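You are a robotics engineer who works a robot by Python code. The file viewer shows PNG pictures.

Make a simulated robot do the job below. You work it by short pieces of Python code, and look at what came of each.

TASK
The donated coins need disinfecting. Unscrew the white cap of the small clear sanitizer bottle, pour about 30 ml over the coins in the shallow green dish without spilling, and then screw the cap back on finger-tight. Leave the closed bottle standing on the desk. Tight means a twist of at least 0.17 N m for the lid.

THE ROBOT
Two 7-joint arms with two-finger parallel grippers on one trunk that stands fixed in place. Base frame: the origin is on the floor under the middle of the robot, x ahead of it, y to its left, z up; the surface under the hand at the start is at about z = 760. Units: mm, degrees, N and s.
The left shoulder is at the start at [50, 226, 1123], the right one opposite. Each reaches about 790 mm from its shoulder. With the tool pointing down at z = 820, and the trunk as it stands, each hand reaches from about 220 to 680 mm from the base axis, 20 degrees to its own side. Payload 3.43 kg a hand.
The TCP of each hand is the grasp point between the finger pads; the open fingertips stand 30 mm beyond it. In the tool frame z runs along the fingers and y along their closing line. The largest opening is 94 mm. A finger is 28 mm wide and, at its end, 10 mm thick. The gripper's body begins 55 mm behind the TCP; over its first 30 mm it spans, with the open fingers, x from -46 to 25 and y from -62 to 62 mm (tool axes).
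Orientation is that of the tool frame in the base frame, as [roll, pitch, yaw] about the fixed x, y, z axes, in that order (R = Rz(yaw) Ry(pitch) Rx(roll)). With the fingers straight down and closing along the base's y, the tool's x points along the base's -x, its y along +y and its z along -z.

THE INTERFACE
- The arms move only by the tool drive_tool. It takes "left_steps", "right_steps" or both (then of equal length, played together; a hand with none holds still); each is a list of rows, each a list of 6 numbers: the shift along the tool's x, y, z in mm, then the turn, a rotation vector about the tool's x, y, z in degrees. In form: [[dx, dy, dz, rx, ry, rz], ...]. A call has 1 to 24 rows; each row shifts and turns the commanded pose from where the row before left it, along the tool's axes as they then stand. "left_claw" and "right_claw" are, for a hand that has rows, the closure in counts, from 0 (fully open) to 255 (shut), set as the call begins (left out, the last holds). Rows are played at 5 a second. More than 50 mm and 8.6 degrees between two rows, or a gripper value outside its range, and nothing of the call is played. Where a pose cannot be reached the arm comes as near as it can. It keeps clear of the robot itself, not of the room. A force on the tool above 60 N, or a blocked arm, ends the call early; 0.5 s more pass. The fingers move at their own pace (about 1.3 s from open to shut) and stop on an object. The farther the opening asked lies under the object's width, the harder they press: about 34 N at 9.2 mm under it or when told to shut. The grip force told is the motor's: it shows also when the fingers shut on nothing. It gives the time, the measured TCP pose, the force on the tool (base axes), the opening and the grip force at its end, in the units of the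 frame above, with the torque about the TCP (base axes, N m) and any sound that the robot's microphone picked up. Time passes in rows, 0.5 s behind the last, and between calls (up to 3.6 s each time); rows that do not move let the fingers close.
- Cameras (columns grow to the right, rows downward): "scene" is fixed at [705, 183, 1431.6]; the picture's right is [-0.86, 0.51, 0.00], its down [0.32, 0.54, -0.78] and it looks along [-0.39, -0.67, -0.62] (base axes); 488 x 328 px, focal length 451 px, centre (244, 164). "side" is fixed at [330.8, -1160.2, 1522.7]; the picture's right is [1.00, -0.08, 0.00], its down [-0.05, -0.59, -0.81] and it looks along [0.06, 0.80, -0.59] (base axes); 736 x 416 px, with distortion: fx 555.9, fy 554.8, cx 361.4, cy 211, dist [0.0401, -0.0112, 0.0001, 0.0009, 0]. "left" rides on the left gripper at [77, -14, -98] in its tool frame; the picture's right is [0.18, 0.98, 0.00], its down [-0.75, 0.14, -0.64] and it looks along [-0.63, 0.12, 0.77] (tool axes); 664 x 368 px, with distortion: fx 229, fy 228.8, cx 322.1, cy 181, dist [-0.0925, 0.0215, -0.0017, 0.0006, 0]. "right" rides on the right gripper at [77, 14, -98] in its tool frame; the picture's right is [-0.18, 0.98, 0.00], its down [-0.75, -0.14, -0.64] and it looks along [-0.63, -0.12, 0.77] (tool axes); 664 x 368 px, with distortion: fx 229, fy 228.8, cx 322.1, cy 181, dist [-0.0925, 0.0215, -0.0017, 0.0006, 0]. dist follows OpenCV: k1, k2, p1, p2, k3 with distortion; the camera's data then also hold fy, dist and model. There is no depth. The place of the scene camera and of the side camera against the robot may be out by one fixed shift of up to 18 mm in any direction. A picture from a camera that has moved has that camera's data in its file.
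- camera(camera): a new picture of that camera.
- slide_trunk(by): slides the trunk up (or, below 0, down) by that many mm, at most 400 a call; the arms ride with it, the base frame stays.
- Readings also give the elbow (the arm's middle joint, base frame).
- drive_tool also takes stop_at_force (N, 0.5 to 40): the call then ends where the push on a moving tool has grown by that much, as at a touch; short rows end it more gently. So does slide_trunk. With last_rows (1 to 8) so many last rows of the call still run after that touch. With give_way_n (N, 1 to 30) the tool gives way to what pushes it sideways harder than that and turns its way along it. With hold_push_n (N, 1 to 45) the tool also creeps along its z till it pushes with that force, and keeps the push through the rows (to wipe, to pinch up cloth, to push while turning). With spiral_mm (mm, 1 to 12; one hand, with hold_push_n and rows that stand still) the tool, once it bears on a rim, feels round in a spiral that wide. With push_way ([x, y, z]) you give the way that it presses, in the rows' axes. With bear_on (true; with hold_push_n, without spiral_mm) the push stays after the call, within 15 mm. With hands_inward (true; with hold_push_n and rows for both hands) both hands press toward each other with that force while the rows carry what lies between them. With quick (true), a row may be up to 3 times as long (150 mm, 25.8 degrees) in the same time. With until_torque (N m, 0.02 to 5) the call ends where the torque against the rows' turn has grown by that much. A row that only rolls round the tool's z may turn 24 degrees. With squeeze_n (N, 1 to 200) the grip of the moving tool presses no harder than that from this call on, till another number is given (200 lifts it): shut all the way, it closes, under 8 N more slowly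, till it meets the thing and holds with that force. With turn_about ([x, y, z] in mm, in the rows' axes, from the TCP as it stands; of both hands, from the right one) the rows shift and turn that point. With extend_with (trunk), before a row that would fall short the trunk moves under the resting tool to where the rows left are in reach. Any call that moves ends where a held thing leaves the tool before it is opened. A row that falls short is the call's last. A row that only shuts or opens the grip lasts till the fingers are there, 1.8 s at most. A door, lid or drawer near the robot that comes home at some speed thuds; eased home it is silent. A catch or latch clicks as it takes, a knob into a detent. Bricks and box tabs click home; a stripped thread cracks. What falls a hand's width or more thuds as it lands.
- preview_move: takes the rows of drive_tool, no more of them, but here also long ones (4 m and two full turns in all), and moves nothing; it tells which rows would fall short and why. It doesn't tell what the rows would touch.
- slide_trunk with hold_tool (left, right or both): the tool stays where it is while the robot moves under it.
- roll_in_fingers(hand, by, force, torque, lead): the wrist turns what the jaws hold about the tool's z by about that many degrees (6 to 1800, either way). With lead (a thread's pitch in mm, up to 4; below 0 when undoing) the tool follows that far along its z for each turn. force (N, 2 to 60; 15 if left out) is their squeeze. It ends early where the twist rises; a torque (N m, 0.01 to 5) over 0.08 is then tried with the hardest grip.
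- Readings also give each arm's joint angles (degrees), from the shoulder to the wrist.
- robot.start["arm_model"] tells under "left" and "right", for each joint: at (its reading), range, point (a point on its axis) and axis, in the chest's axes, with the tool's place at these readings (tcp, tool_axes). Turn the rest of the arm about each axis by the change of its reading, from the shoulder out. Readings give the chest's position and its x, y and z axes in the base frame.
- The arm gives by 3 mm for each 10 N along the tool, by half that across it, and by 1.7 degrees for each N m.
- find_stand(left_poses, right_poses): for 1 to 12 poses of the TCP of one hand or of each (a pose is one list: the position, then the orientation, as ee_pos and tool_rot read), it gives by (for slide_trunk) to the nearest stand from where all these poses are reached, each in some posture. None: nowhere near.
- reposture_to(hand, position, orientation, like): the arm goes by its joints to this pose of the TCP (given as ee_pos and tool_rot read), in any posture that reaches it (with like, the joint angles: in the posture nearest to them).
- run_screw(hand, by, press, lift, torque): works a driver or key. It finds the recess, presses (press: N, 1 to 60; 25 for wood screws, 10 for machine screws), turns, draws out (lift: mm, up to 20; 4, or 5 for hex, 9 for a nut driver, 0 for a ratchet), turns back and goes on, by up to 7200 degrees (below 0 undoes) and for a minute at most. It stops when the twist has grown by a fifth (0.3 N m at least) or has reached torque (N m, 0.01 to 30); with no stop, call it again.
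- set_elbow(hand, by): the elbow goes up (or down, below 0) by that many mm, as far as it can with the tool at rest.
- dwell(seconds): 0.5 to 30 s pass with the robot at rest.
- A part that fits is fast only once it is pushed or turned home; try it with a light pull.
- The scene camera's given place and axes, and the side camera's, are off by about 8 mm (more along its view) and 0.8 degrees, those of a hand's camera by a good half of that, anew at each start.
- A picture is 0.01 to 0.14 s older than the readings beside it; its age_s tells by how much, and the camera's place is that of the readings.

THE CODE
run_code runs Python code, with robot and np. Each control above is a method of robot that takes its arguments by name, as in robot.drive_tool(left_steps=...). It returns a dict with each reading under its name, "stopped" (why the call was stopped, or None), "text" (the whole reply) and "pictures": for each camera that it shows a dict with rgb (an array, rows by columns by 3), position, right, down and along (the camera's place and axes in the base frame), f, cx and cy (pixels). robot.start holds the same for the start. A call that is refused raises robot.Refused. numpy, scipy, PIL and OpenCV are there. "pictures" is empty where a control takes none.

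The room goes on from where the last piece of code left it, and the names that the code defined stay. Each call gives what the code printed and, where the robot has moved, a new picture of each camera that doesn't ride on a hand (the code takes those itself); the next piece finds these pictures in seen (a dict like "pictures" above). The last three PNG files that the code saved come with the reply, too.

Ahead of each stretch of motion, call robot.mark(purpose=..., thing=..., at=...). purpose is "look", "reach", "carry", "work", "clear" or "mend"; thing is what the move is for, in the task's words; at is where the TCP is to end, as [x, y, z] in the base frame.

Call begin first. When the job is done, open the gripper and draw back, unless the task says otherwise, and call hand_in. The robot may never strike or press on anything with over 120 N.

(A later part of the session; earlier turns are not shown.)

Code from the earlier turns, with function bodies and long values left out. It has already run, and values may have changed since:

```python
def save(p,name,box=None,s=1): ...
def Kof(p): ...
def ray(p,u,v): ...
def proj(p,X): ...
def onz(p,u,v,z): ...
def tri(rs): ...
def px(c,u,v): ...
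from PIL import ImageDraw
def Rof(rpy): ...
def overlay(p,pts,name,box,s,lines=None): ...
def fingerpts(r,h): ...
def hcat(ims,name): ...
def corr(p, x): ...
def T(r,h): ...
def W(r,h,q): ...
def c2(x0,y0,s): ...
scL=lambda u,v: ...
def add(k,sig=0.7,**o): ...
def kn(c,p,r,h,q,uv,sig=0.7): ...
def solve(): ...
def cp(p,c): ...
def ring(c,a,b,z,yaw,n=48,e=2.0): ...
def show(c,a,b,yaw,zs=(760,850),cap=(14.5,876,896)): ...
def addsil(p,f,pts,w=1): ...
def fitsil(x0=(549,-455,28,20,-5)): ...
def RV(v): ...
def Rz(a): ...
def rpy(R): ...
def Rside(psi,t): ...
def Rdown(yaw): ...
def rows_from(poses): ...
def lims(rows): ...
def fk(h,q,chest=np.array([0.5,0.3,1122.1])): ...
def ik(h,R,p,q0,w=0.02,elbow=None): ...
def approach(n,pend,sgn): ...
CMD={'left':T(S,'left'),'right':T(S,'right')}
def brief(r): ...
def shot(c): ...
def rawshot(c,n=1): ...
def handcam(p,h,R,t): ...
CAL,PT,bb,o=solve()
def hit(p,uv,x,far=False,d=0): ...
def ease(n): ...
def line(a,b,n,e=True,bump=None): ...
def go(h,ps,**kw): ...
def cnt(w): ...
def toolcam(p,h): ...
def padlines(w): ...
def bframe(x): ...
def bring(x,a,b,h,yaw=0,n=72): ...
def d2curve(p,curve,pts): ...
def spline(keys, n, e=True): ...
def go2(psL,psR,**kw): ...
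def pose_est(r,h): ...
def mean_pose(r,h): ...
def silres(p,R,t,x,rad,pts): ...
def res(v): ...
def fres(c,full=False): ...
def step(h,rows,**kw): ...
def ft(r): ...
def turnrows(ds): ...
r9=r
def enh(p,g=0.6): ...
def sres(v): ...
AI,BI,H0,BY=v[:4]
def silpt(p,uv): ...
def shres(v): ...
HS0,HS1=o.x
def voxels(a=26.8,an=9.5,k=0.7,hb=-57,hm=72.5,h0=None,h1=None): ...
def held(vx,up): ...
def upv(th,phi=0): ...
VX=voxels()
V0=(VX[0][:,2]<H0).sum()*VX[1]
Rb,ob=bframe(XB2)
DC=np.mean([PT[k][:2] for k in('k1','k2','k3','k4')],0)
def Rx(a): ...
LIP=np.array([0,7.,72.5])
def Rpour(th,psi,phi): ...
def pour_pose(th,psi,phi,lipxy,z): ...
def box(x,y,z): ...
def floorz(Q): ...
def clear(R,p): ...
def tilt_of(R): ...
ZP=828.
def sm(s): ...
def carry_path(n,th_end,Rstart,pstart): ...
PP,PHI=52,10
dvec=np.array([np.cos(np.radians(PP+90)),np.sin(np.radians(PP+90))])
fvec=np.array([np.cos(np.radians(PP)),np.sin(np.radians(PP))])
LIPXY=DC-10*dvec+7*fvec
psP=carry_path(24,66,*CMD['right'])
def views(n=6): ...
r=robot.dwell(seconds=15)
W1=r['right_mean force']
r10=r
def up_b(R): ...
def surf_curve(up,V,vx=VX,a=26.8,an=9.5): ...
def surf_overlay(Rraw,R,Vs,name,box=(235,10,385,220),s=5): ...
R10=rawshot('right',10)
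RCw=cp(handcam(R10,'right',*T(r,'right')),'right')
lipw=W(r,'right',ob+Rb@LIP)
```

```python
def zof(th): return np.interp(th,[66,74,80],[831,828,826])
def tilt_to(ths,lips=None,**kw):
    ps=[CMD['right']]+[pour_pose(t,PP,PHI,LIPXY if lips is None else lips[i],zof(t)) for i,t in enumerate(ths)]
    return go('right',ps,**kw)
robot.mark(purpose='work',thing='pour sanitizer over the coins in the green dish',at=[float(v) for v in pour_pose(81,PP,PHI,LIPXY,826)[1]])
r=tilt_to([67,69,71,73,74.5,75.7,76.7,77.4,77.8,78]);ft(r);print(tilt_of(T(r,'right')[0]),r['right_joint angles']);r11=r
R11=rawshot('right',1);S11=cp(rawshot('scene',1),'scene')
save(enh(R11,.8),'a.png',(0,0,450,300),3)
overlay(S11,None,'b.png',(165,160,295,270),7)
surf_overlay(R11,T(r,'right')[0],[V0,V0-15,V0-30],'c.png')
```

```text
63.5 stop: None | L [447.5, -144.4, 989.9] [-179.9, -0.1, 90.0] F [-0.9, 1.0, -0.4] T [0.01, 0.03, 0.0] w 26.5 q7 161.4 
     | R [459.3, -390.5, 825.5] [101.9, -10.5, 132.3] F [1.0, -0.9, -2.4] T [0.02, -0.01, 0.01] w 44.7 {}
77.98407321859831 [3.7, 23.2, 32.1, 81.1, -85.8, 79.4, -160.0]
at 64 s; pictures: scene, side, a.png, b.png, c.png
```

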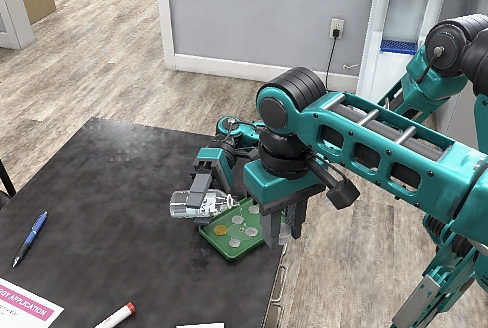

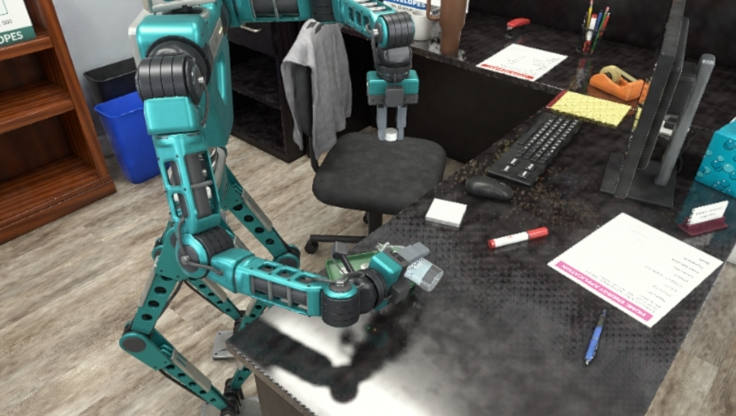

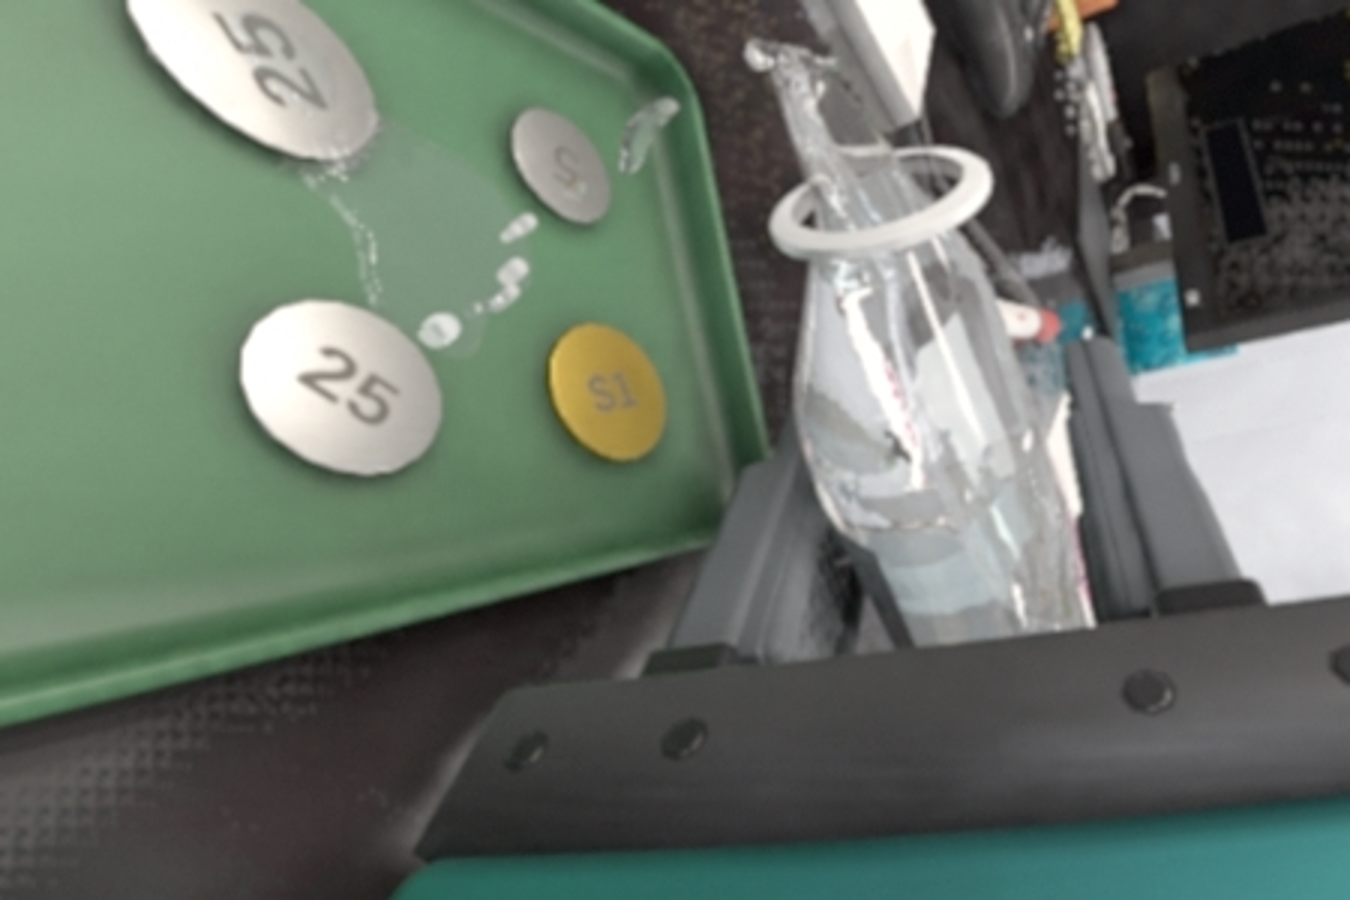

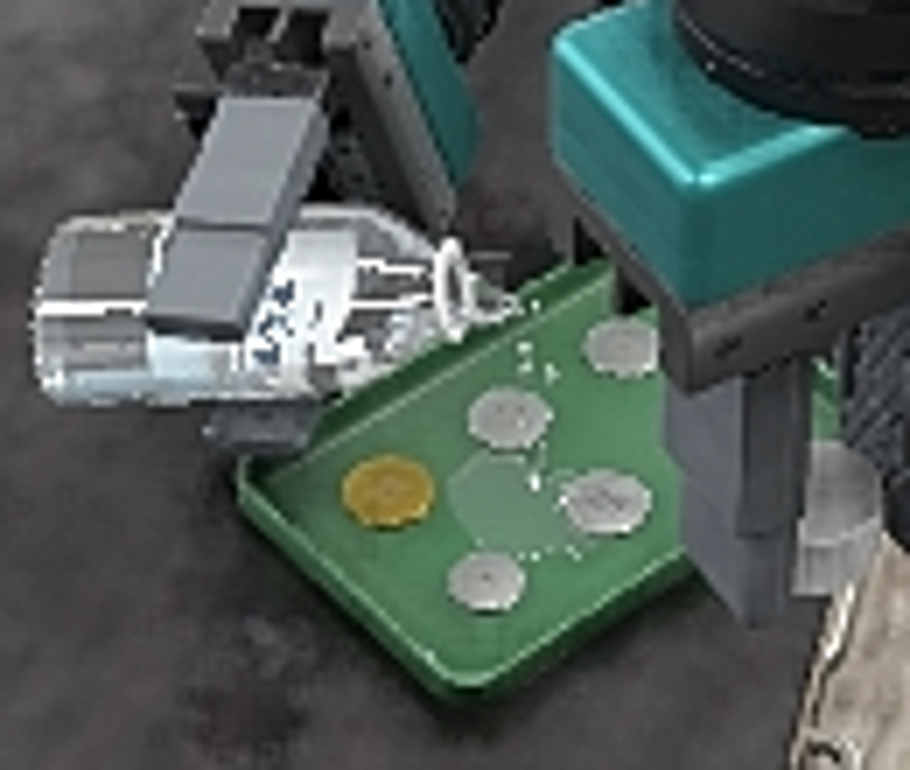

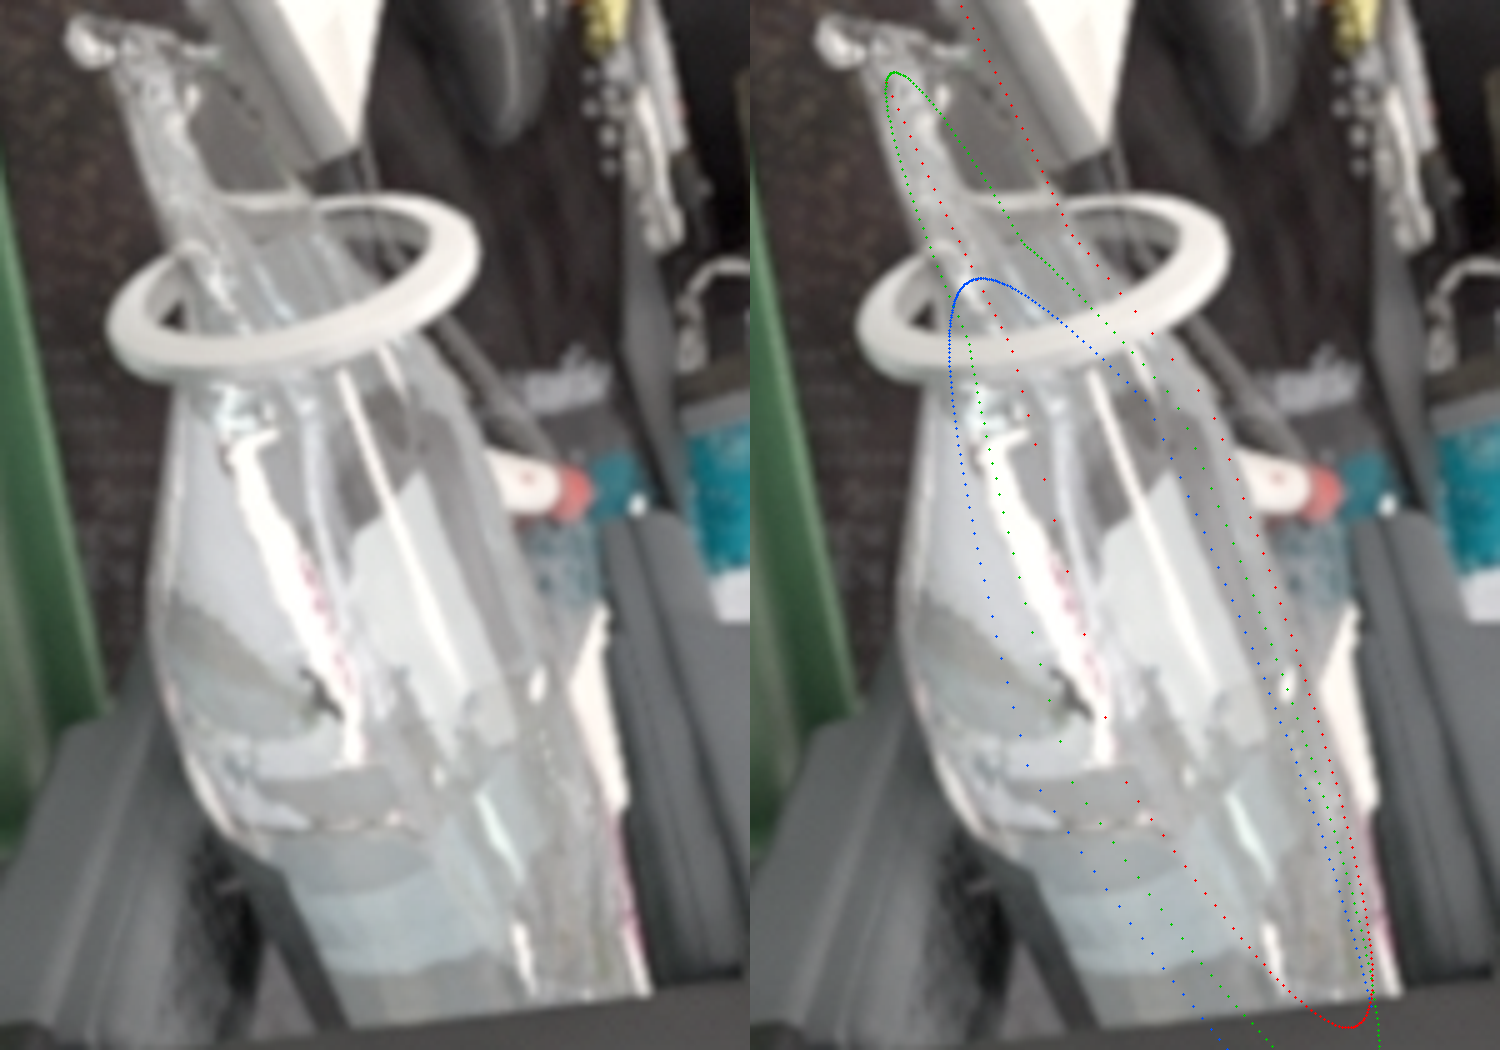

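```python
r=robot.dwell(seconds=0.5);ft(r)
R12=rawshot('right',3);S12=cp(rawshot('scene',3),'scene')
save(enh(R12,.8),'a.png',(0,0,450,300),3)
overlay(S12,None,'b.png',(165,160,295,270),7)
surf_overlay(R12,T(r,'right')[0],[V0,V0-7.5,V0-15],'c.png')
```

```text
68.5 stop: None | L [447.6, -144.4, 989.9] [-179.9, -0.1, 90.0] F [0.05, 0.03, -0.46] T [0.0, 0.0, -0.03] w 26.5 q7 161.4 
     | R [459.2, -390.7, 825.5] [101.9, -10.5, 132.3] F [-0.03, -0.13, -3.32] T [0.01, -0.01, 0.0] w 44.7 {}
at 70 s; pictures: scene, side, a.png, b.png, c.png
```

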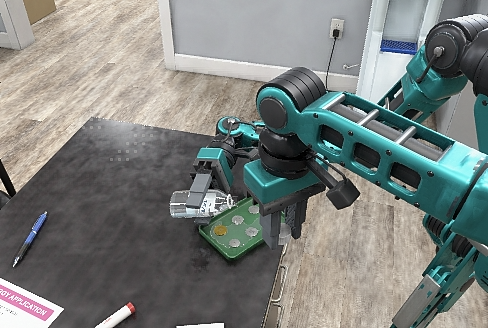

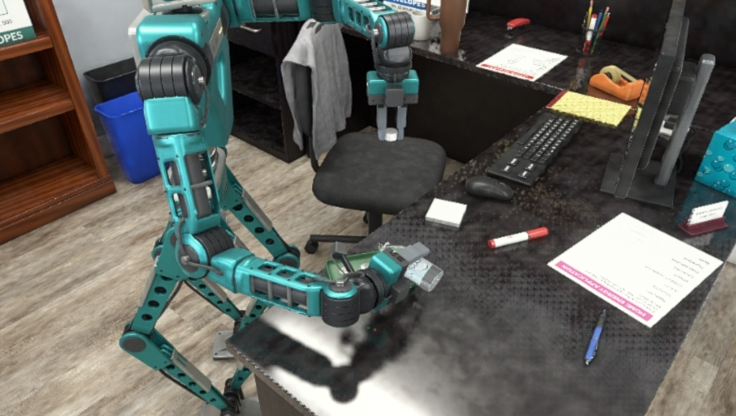

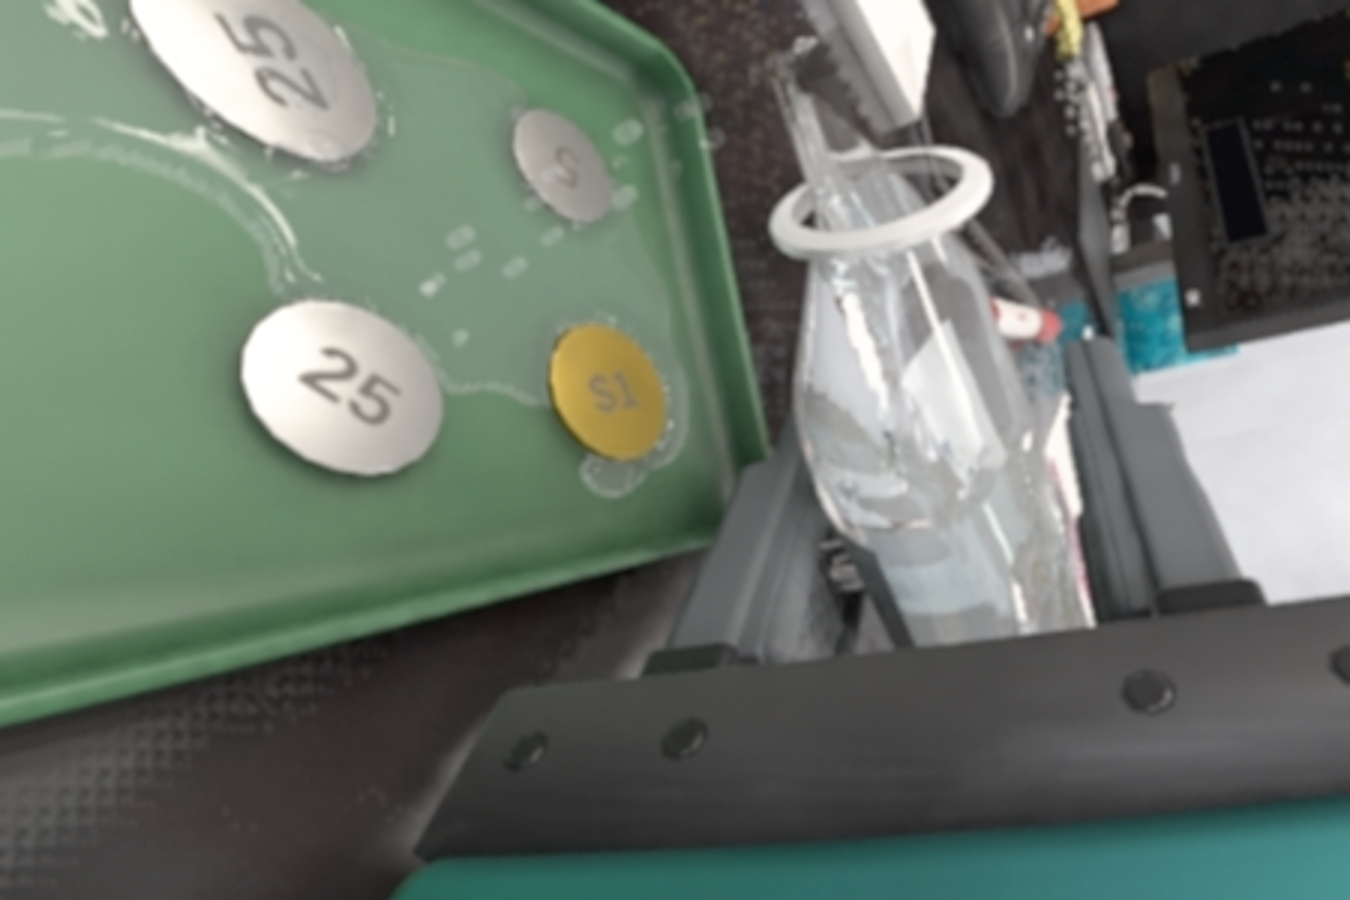

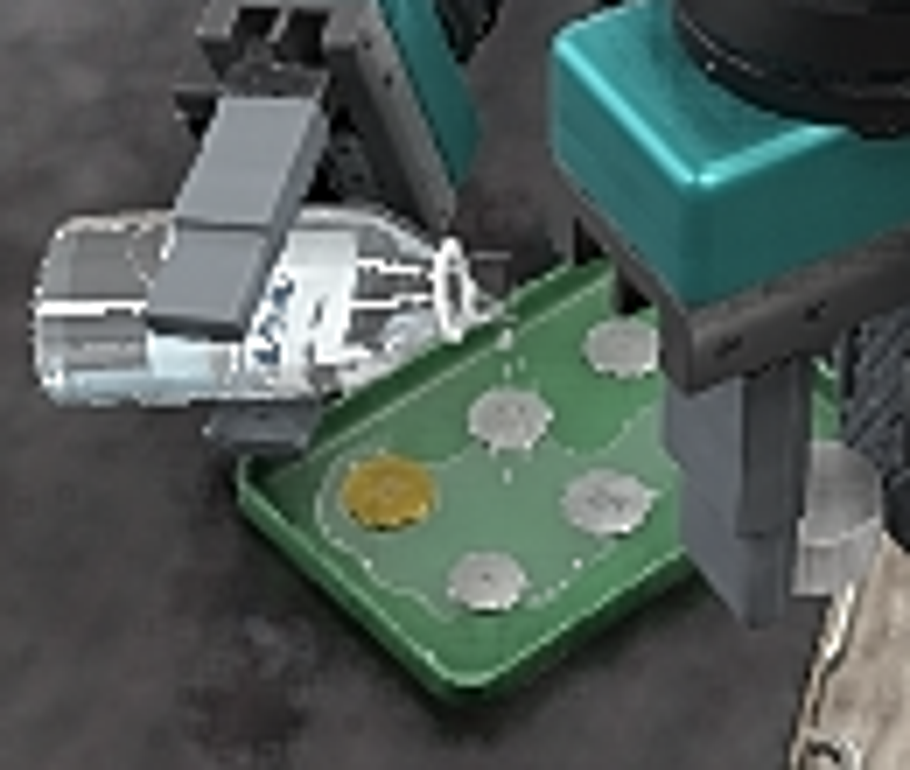

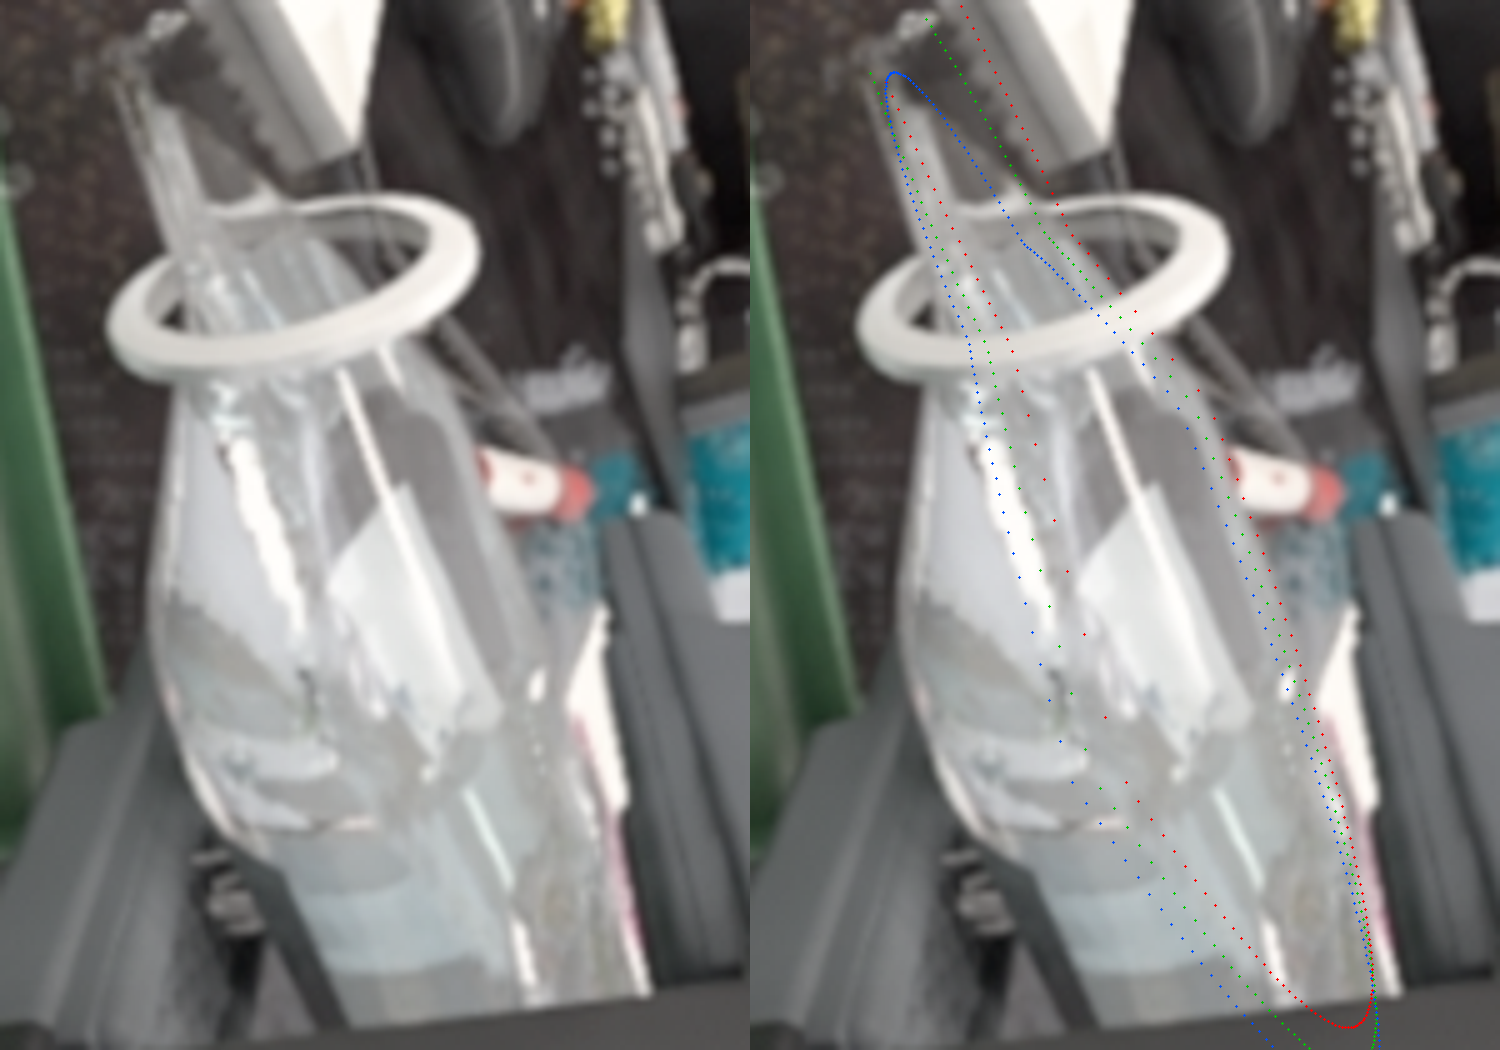

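```python
R13=rawshot('right',1);S13=cp(rawshot('scene',1),'scene')
b=(255,140,315,215)
hcat([overlay(enh(x,.55),None,None,b,7) for x in(R10,R11,R12,R13)],'a.png')
hcat([overlay(enh(x,.7),None,None,(165,185,250,250),9) for x in(S11,S13)],'b.png')
save(enh(R13,.8),'c.png',(0,0,450,300),3)
```

```text
at 74 s; pictures: a.png, b.png, c.png
```

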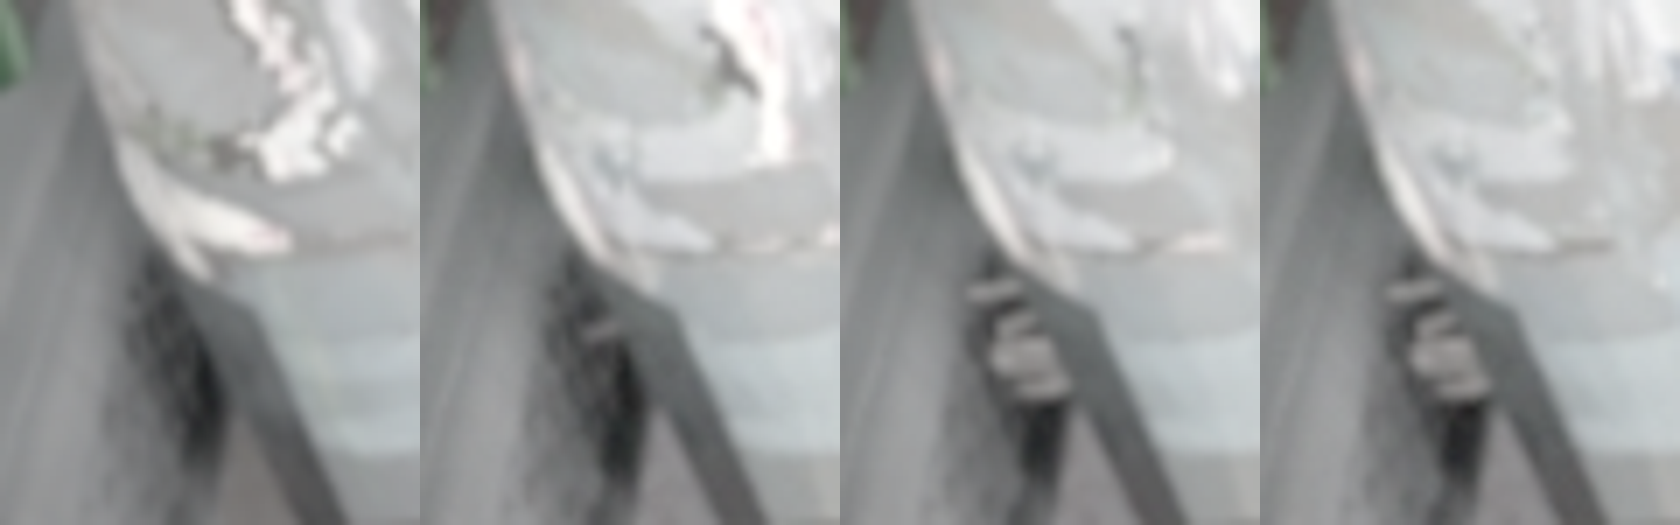

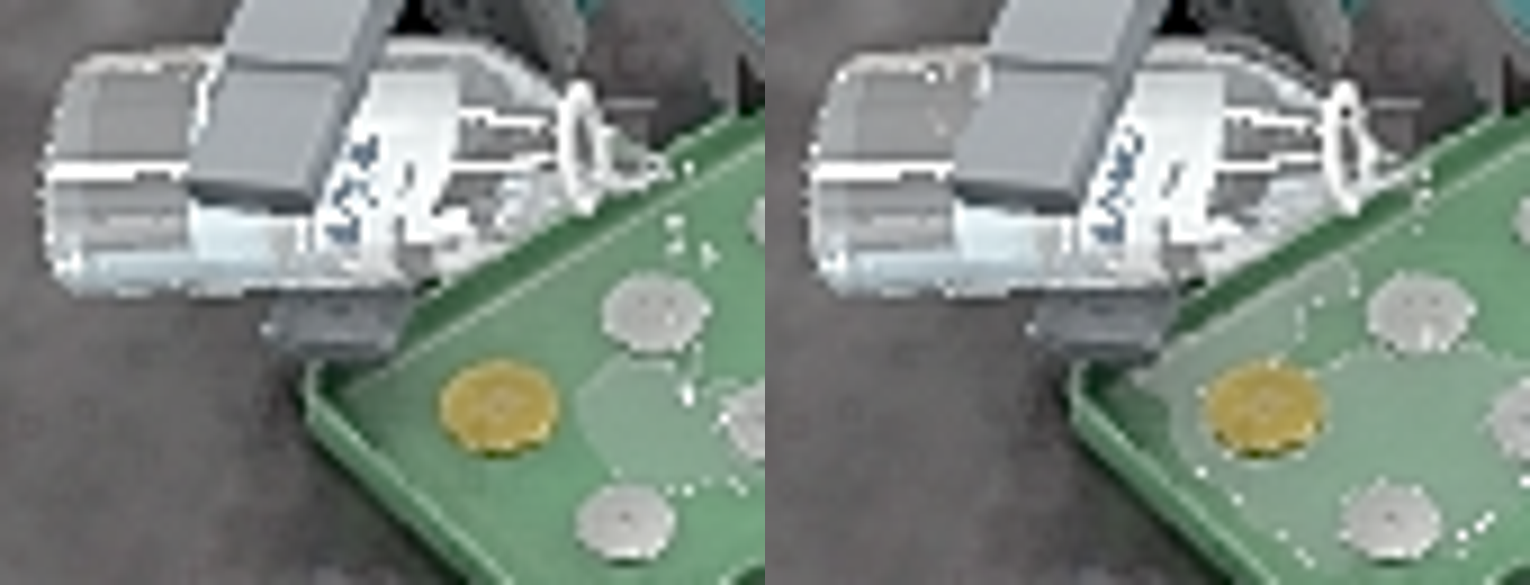

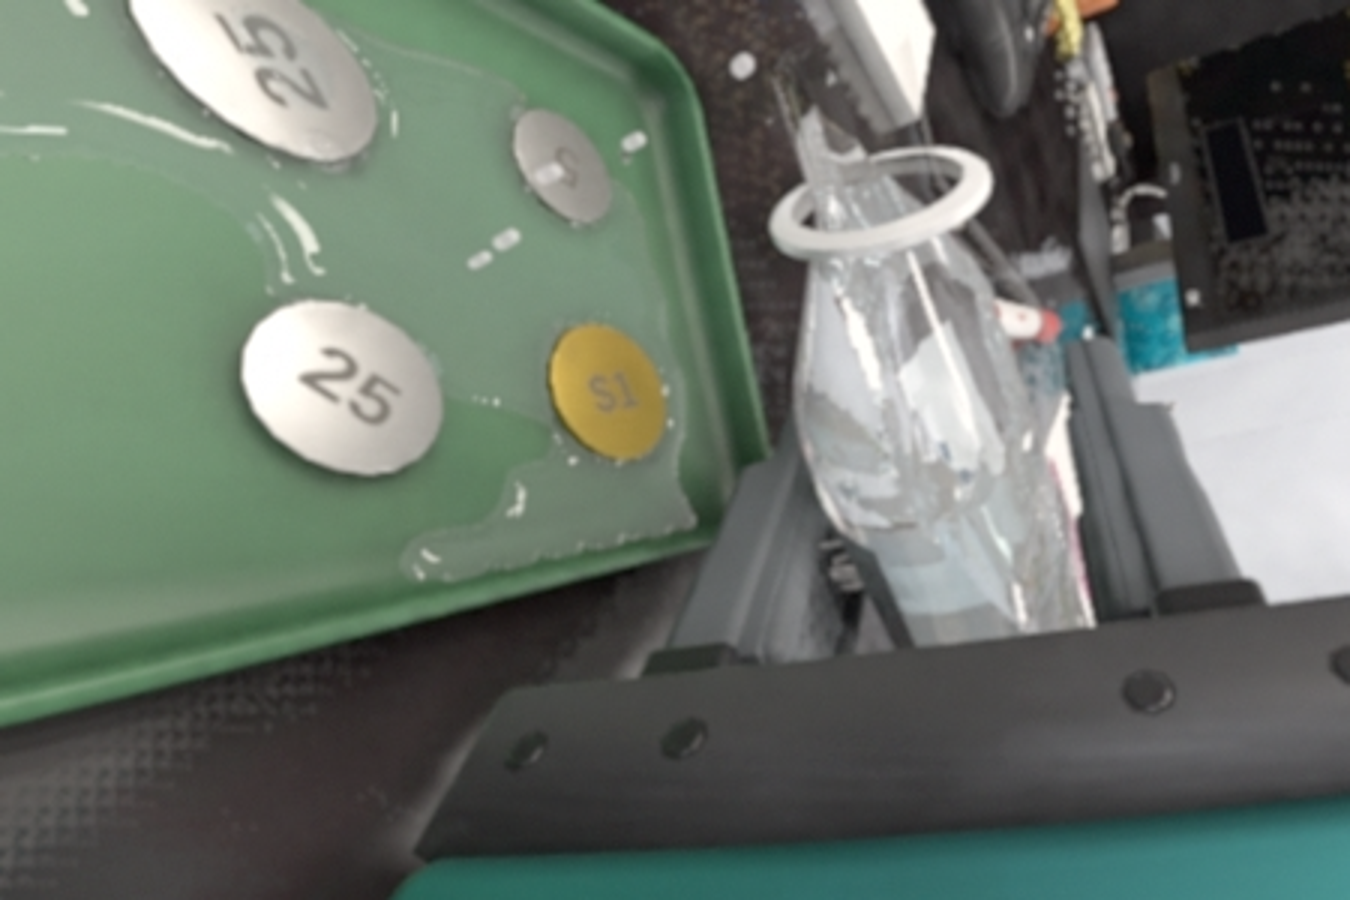

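```python
from scipy.special import comb
K=np.array([LIPXY,[398,-367],[372,-372],[360,-354]])
ss=[sm(s) for s in np.linspace(0,1,25)[1:]]
lips=[np.array([comb(3,i)*s**i*(1-s)**(3-i) for i in range(4)])@K for s in ss]
ths=[78.8,80.0,81.0,81.4]+[81.4]*20
pp=[pour_pose(t,PP,PHI,l,zof(t)) for t,l in zip(ths,lips)]
print('clear',min(clear(*x) for x in pp))
assert min(clear(*x) for x in pp)>10
robot.mark(purpose='work',thing='pour sanitizer over the coins in the green dish',at=[float(v) for v in pp[-1][1]])
ra=tilt_to(ths,lips)
LIPXY=lips[-1]
rb=tilt_to([79.5,76,72,68.8,66.8,66])
ft(ra);print(tilt_of(T(ra,'right')[0]),ra['right_joint angles']);ft(rb);print(tilt_of(T(rb,'right')[0]))
r=robot.dwell(seconds=15);W2=r['right_mean force'];print(W1,W2);r14=r
R14=rawshot('right',8);S14=cp(rawshot('scene',6),'scene')
save(enh(R14,.8),'a.png',(0,0,450,300),3)
overlay(S14,None,'b.png',(150,160,295,280),7)
surf_overlay(R14,T(r,'right')[0],[V0-20,V0-30,V0-40],'c.png')
```

```text
clear 13.013671594268772
79.8 stop: None | L [447.5, -144.4, 989.9] [-179.9, -0.1, 90.0] F [-0.5, -0.1, 0.6] T [-0.01, 0.01, 0.03] w 26.5 q7 161.4 
     | R [417.9, -397.5, 825.9] [101.2, -7.2, 132.4] F [-0.3, -0.1, -2.8] T [0.02, -0.01, 0.02] w 44.7 {}
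81.35352672002067 [-3.4, 21.4, 37.5, 87.1, -83.4, 81.6, -163.5]
81.4 stop: None | L [447.5, -144.3, 989.9] [-179.9, -0.1, 90.0] F [0.4, -0.5, 0.3] T [-0.01, 0.01, -0.01] w 26.5 q7 161.4 
     | R [414.5, -393.2, 831.7] [104.3, -22.2, 131.4] F [-0.5, -0.1, -3.6] T [0.01, 0.05, -0.01] w 44.7 {}
66.06256100795669
[-0.01, -0.03, -3.12] [0.0, -0.04, -2.88]
at 97 s; pictures: scene, side, a.png, b.png, c.png
```

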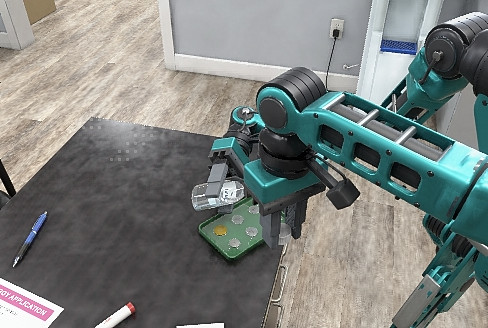

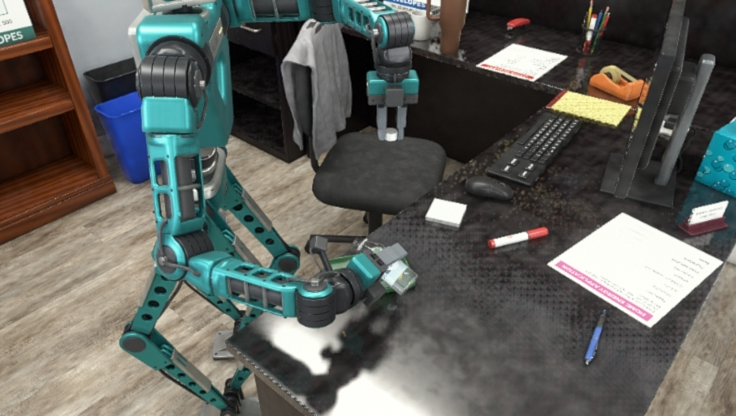

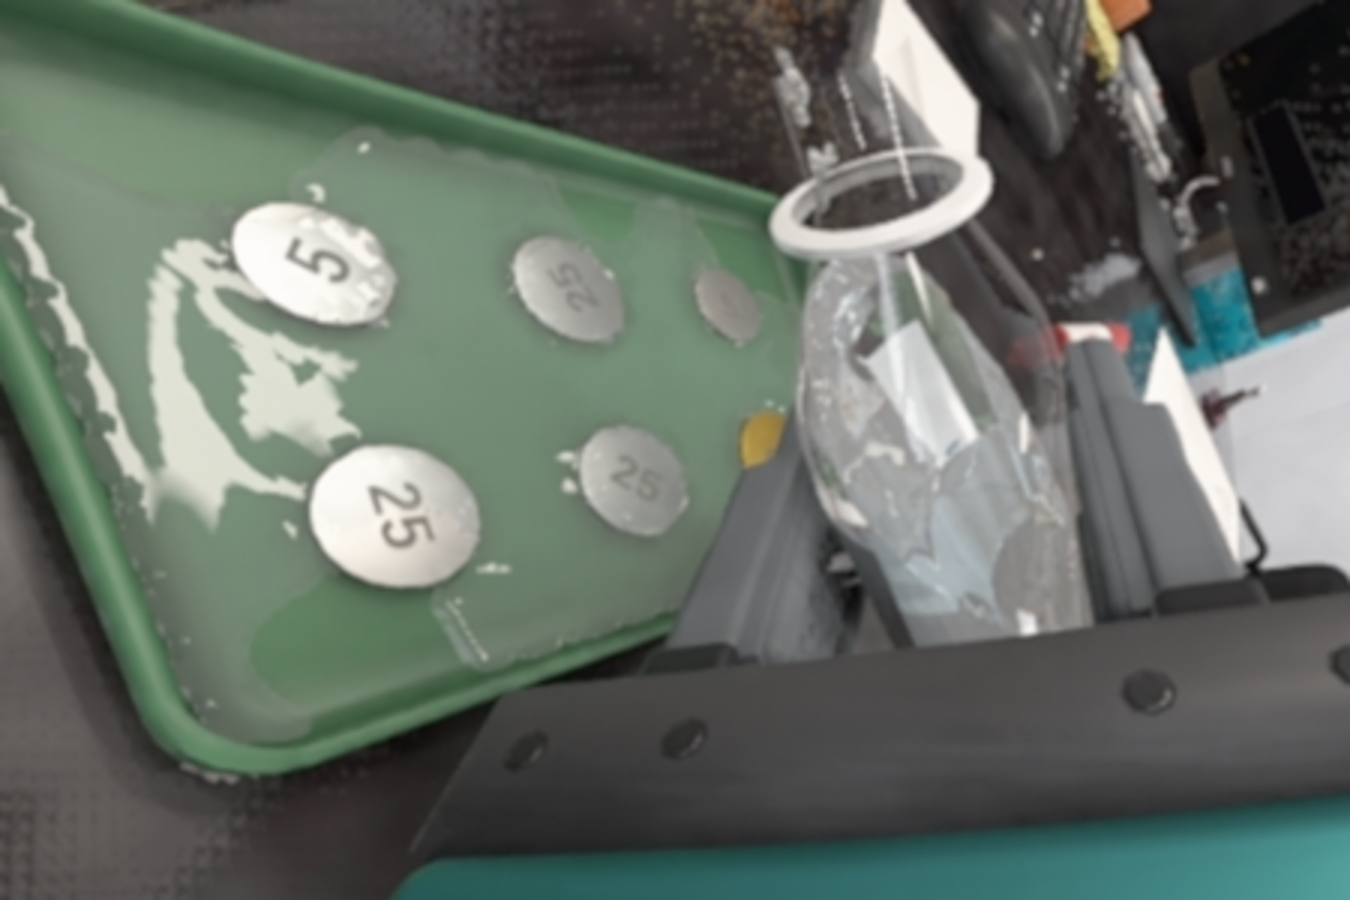

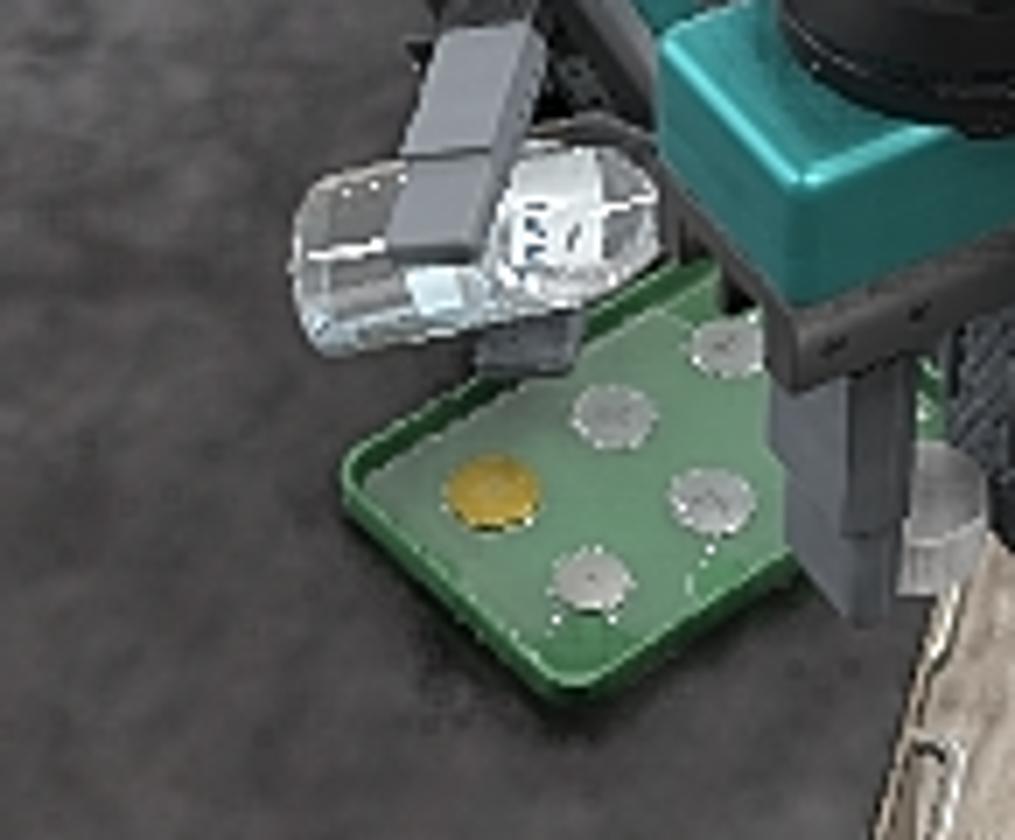

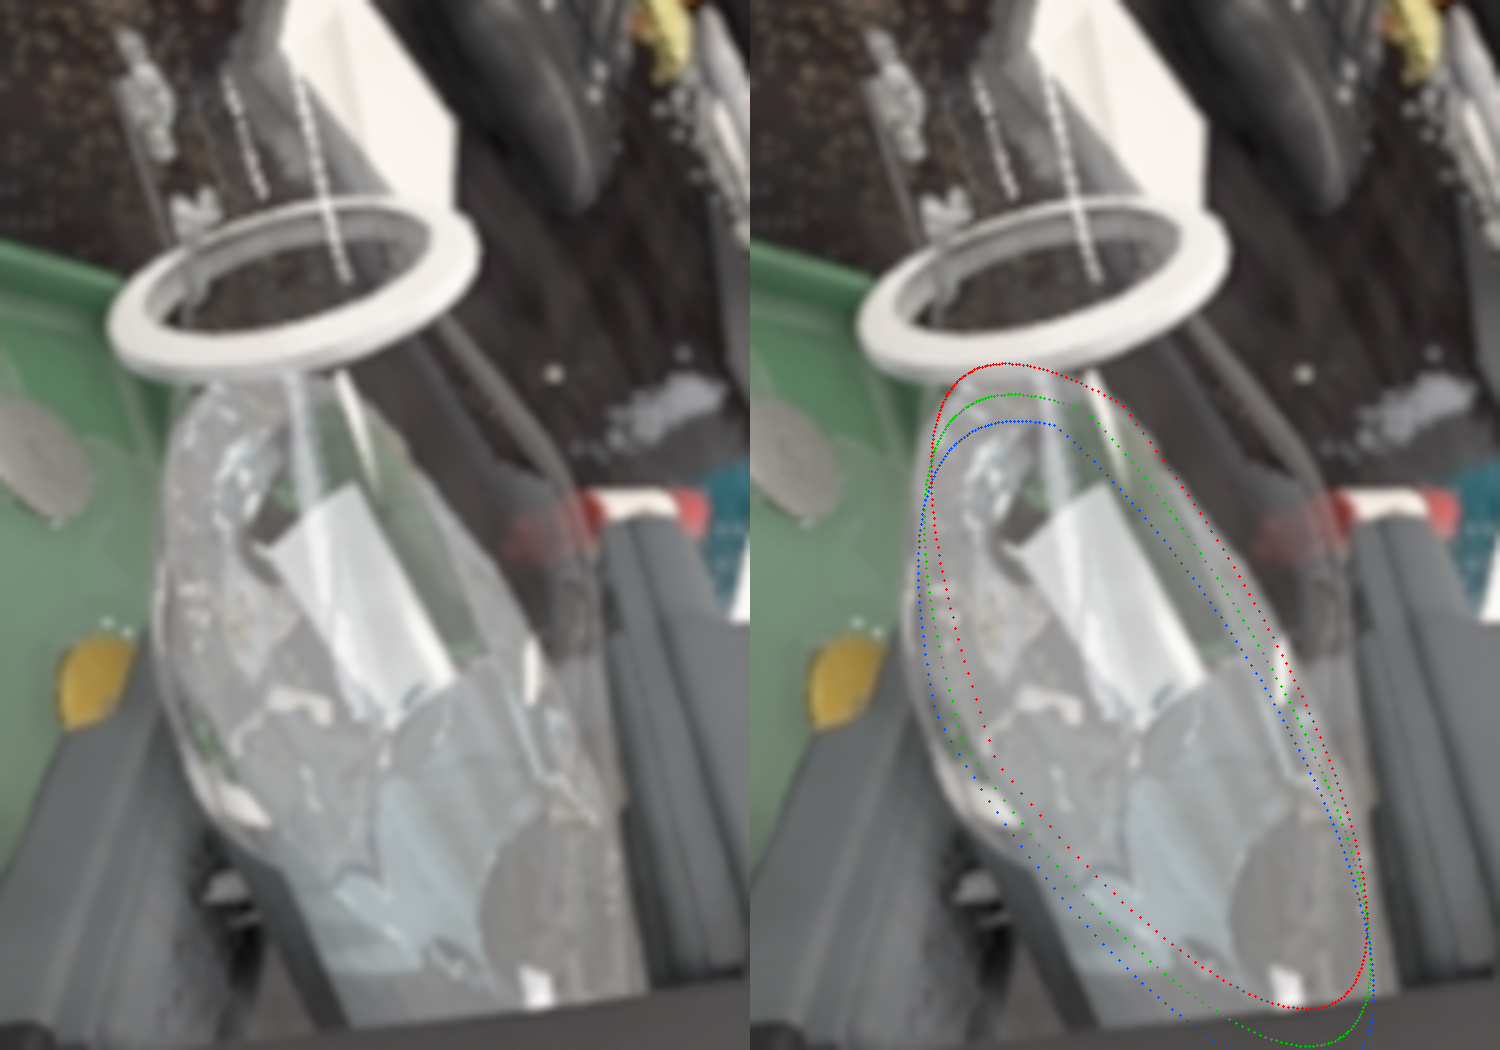

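```python
def grid(p,box,s,g=.7):
    im=overlay(enh(p,g),None,None,box,s);d=ImageDraw.Draw(im)
    for u in range(box[0]//10*10+10,box[2],10):
        for v in range(box[1]//10*10+10,box[3],10):
            x,y=(u-box[0])*s,(v-box[1])*s;d.line([x-3,y,x+3,y],fill=(255,0,0));d.line([x,y-3,x,y+3],fill=(255,0,0))
    return im
b=(270,55,365,175)
hcat([grid(R10,b,8,.9),grid(R14,b,8,.9)],'a.png')
```

```text
at 97 s; pictures: a.png
```

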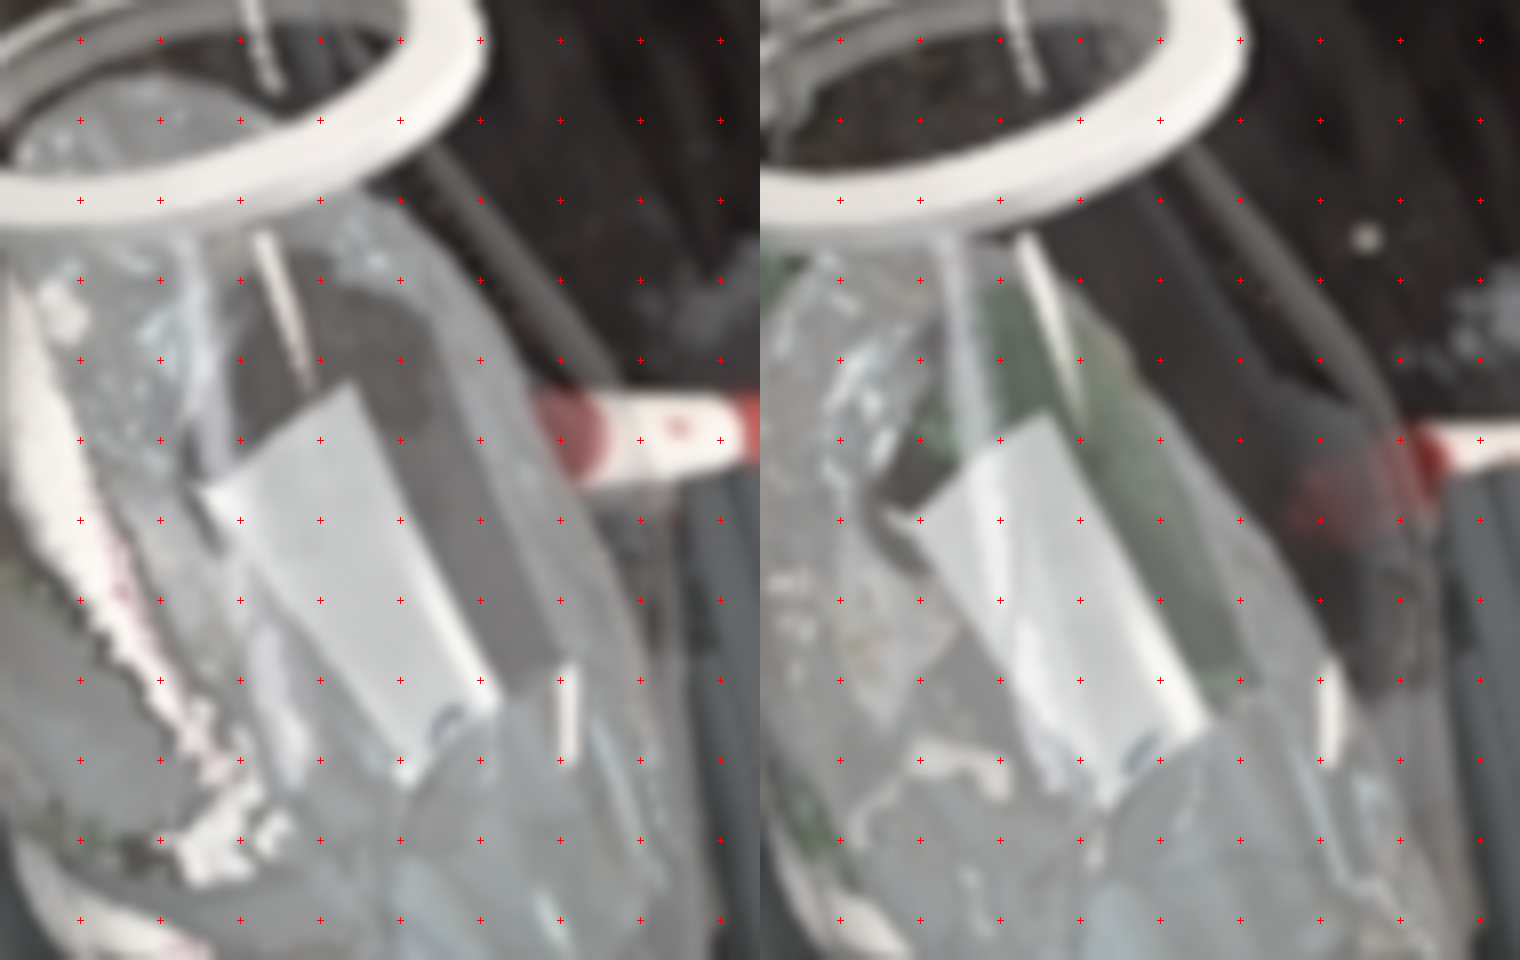

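```python
e8=c2(270,55,8)
E10=[e8(*u) for u in[(160,73),(240,97),(400,210),(450,268),(500,345),(545,425),(580,495),(615,565)]]
E14=[e8(u-760,v) for u,v in[(1075,288),(1120,342),(1170,415),(1225,485),(1275,550),(1320,630),(1355,705)]]
TRx=toolcam(R14,'right')
def farhit(uv,a,an):
    o,d=ray(TRx,*uv);o2=Rb.T@(o-ob);d2=Rb.T@d
    t=np.linspace(60,200,5600)[:,None];q=o2+t*d2
    ins=np.hypot(q[:,0],q[:,1]/.7)<np.interp(q[:,2],[HS0-.5,HS1-.5],[a,an])
    return q[np.where(ins)[0][-1]] if ins.any() else None
for a in(26.3,26.8,27.5,28.2):
    vx=voxels(a,9.5);res_=[]
    for E,rr in((E10,r10),(E14,r14)):
        up=up_b(T(rr,'right')[0]);hs=[farhit(uv,a,9.5) for uv in E];lv=np.array([h@up for h in hs if h is not None]);s=vx[0]@up
        res_.append((np.median(lv),(s<np.median(lv)).sum()*vx[1],s));print('   ',lv)
    Vup=(vx[0][:,2]<H0).sum()*vx[1]
    lev0=np.sort(res_[0][2])[int(Vup/vx[1])];dl=res_[0][0]-lev0
    print(a,'V upright',round(Vup,1),'apparent',round(res_[0][1],1),round(res_[1][1],1),'diff',round(res_[0][1]-res_[1][1],1),'offset-corrected',round(Vup-(res_[1][2]<res_[1][0]-dl).sum()*vx[1],1))
```

```text
[17.37 18.57 20.24 19.53 19.   19.49 19.87 20.79]
    [ 8.99  9.1   8.98  9.67 10.67 10.91 10.8 ]
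26.3 V upright 134.3 apparent 141.9 118.2 diff 23.8 offset-corrected 27.1
    [17.33 18.48 19.94 19.1  18.72 19.16 19.49 20.29]
    [ 8.64  8.84  8.72  9.38 10.35 10.56 10.39]
26.8 V upright 139.3 apparent 146.1 121.6 diff 24.6 offset-corrected 27.6
    [17.28 18.37 19.52 18.49 18.33 18.72 18.98 19.64]
    [ 8.29  8.5   8.35  9.    9.92 10.08  9.84]
27.5 V upright 146.7 apparent 152.3 126.4 diff 25.8 offset-corrected 28.2
    [17.23 18.25 19.09 17.85 17.95 18.3  18.49 19.03]
    [7.95 8.14 7.99 8.61 9.5  9.61 9.29]
28.2 V upright 154.4 apparent 159.0 131.5 diff 27.5 offset-corrected 29.5
at 97 s; pictures: none, as the robot has not moved
```

```python
b=(290,55,365,160)
hcat([grid(x,b,8,.9) for x in(R11,R12,R13)],'a.png')
```

```text
at 97 s; pictures: a.png
```

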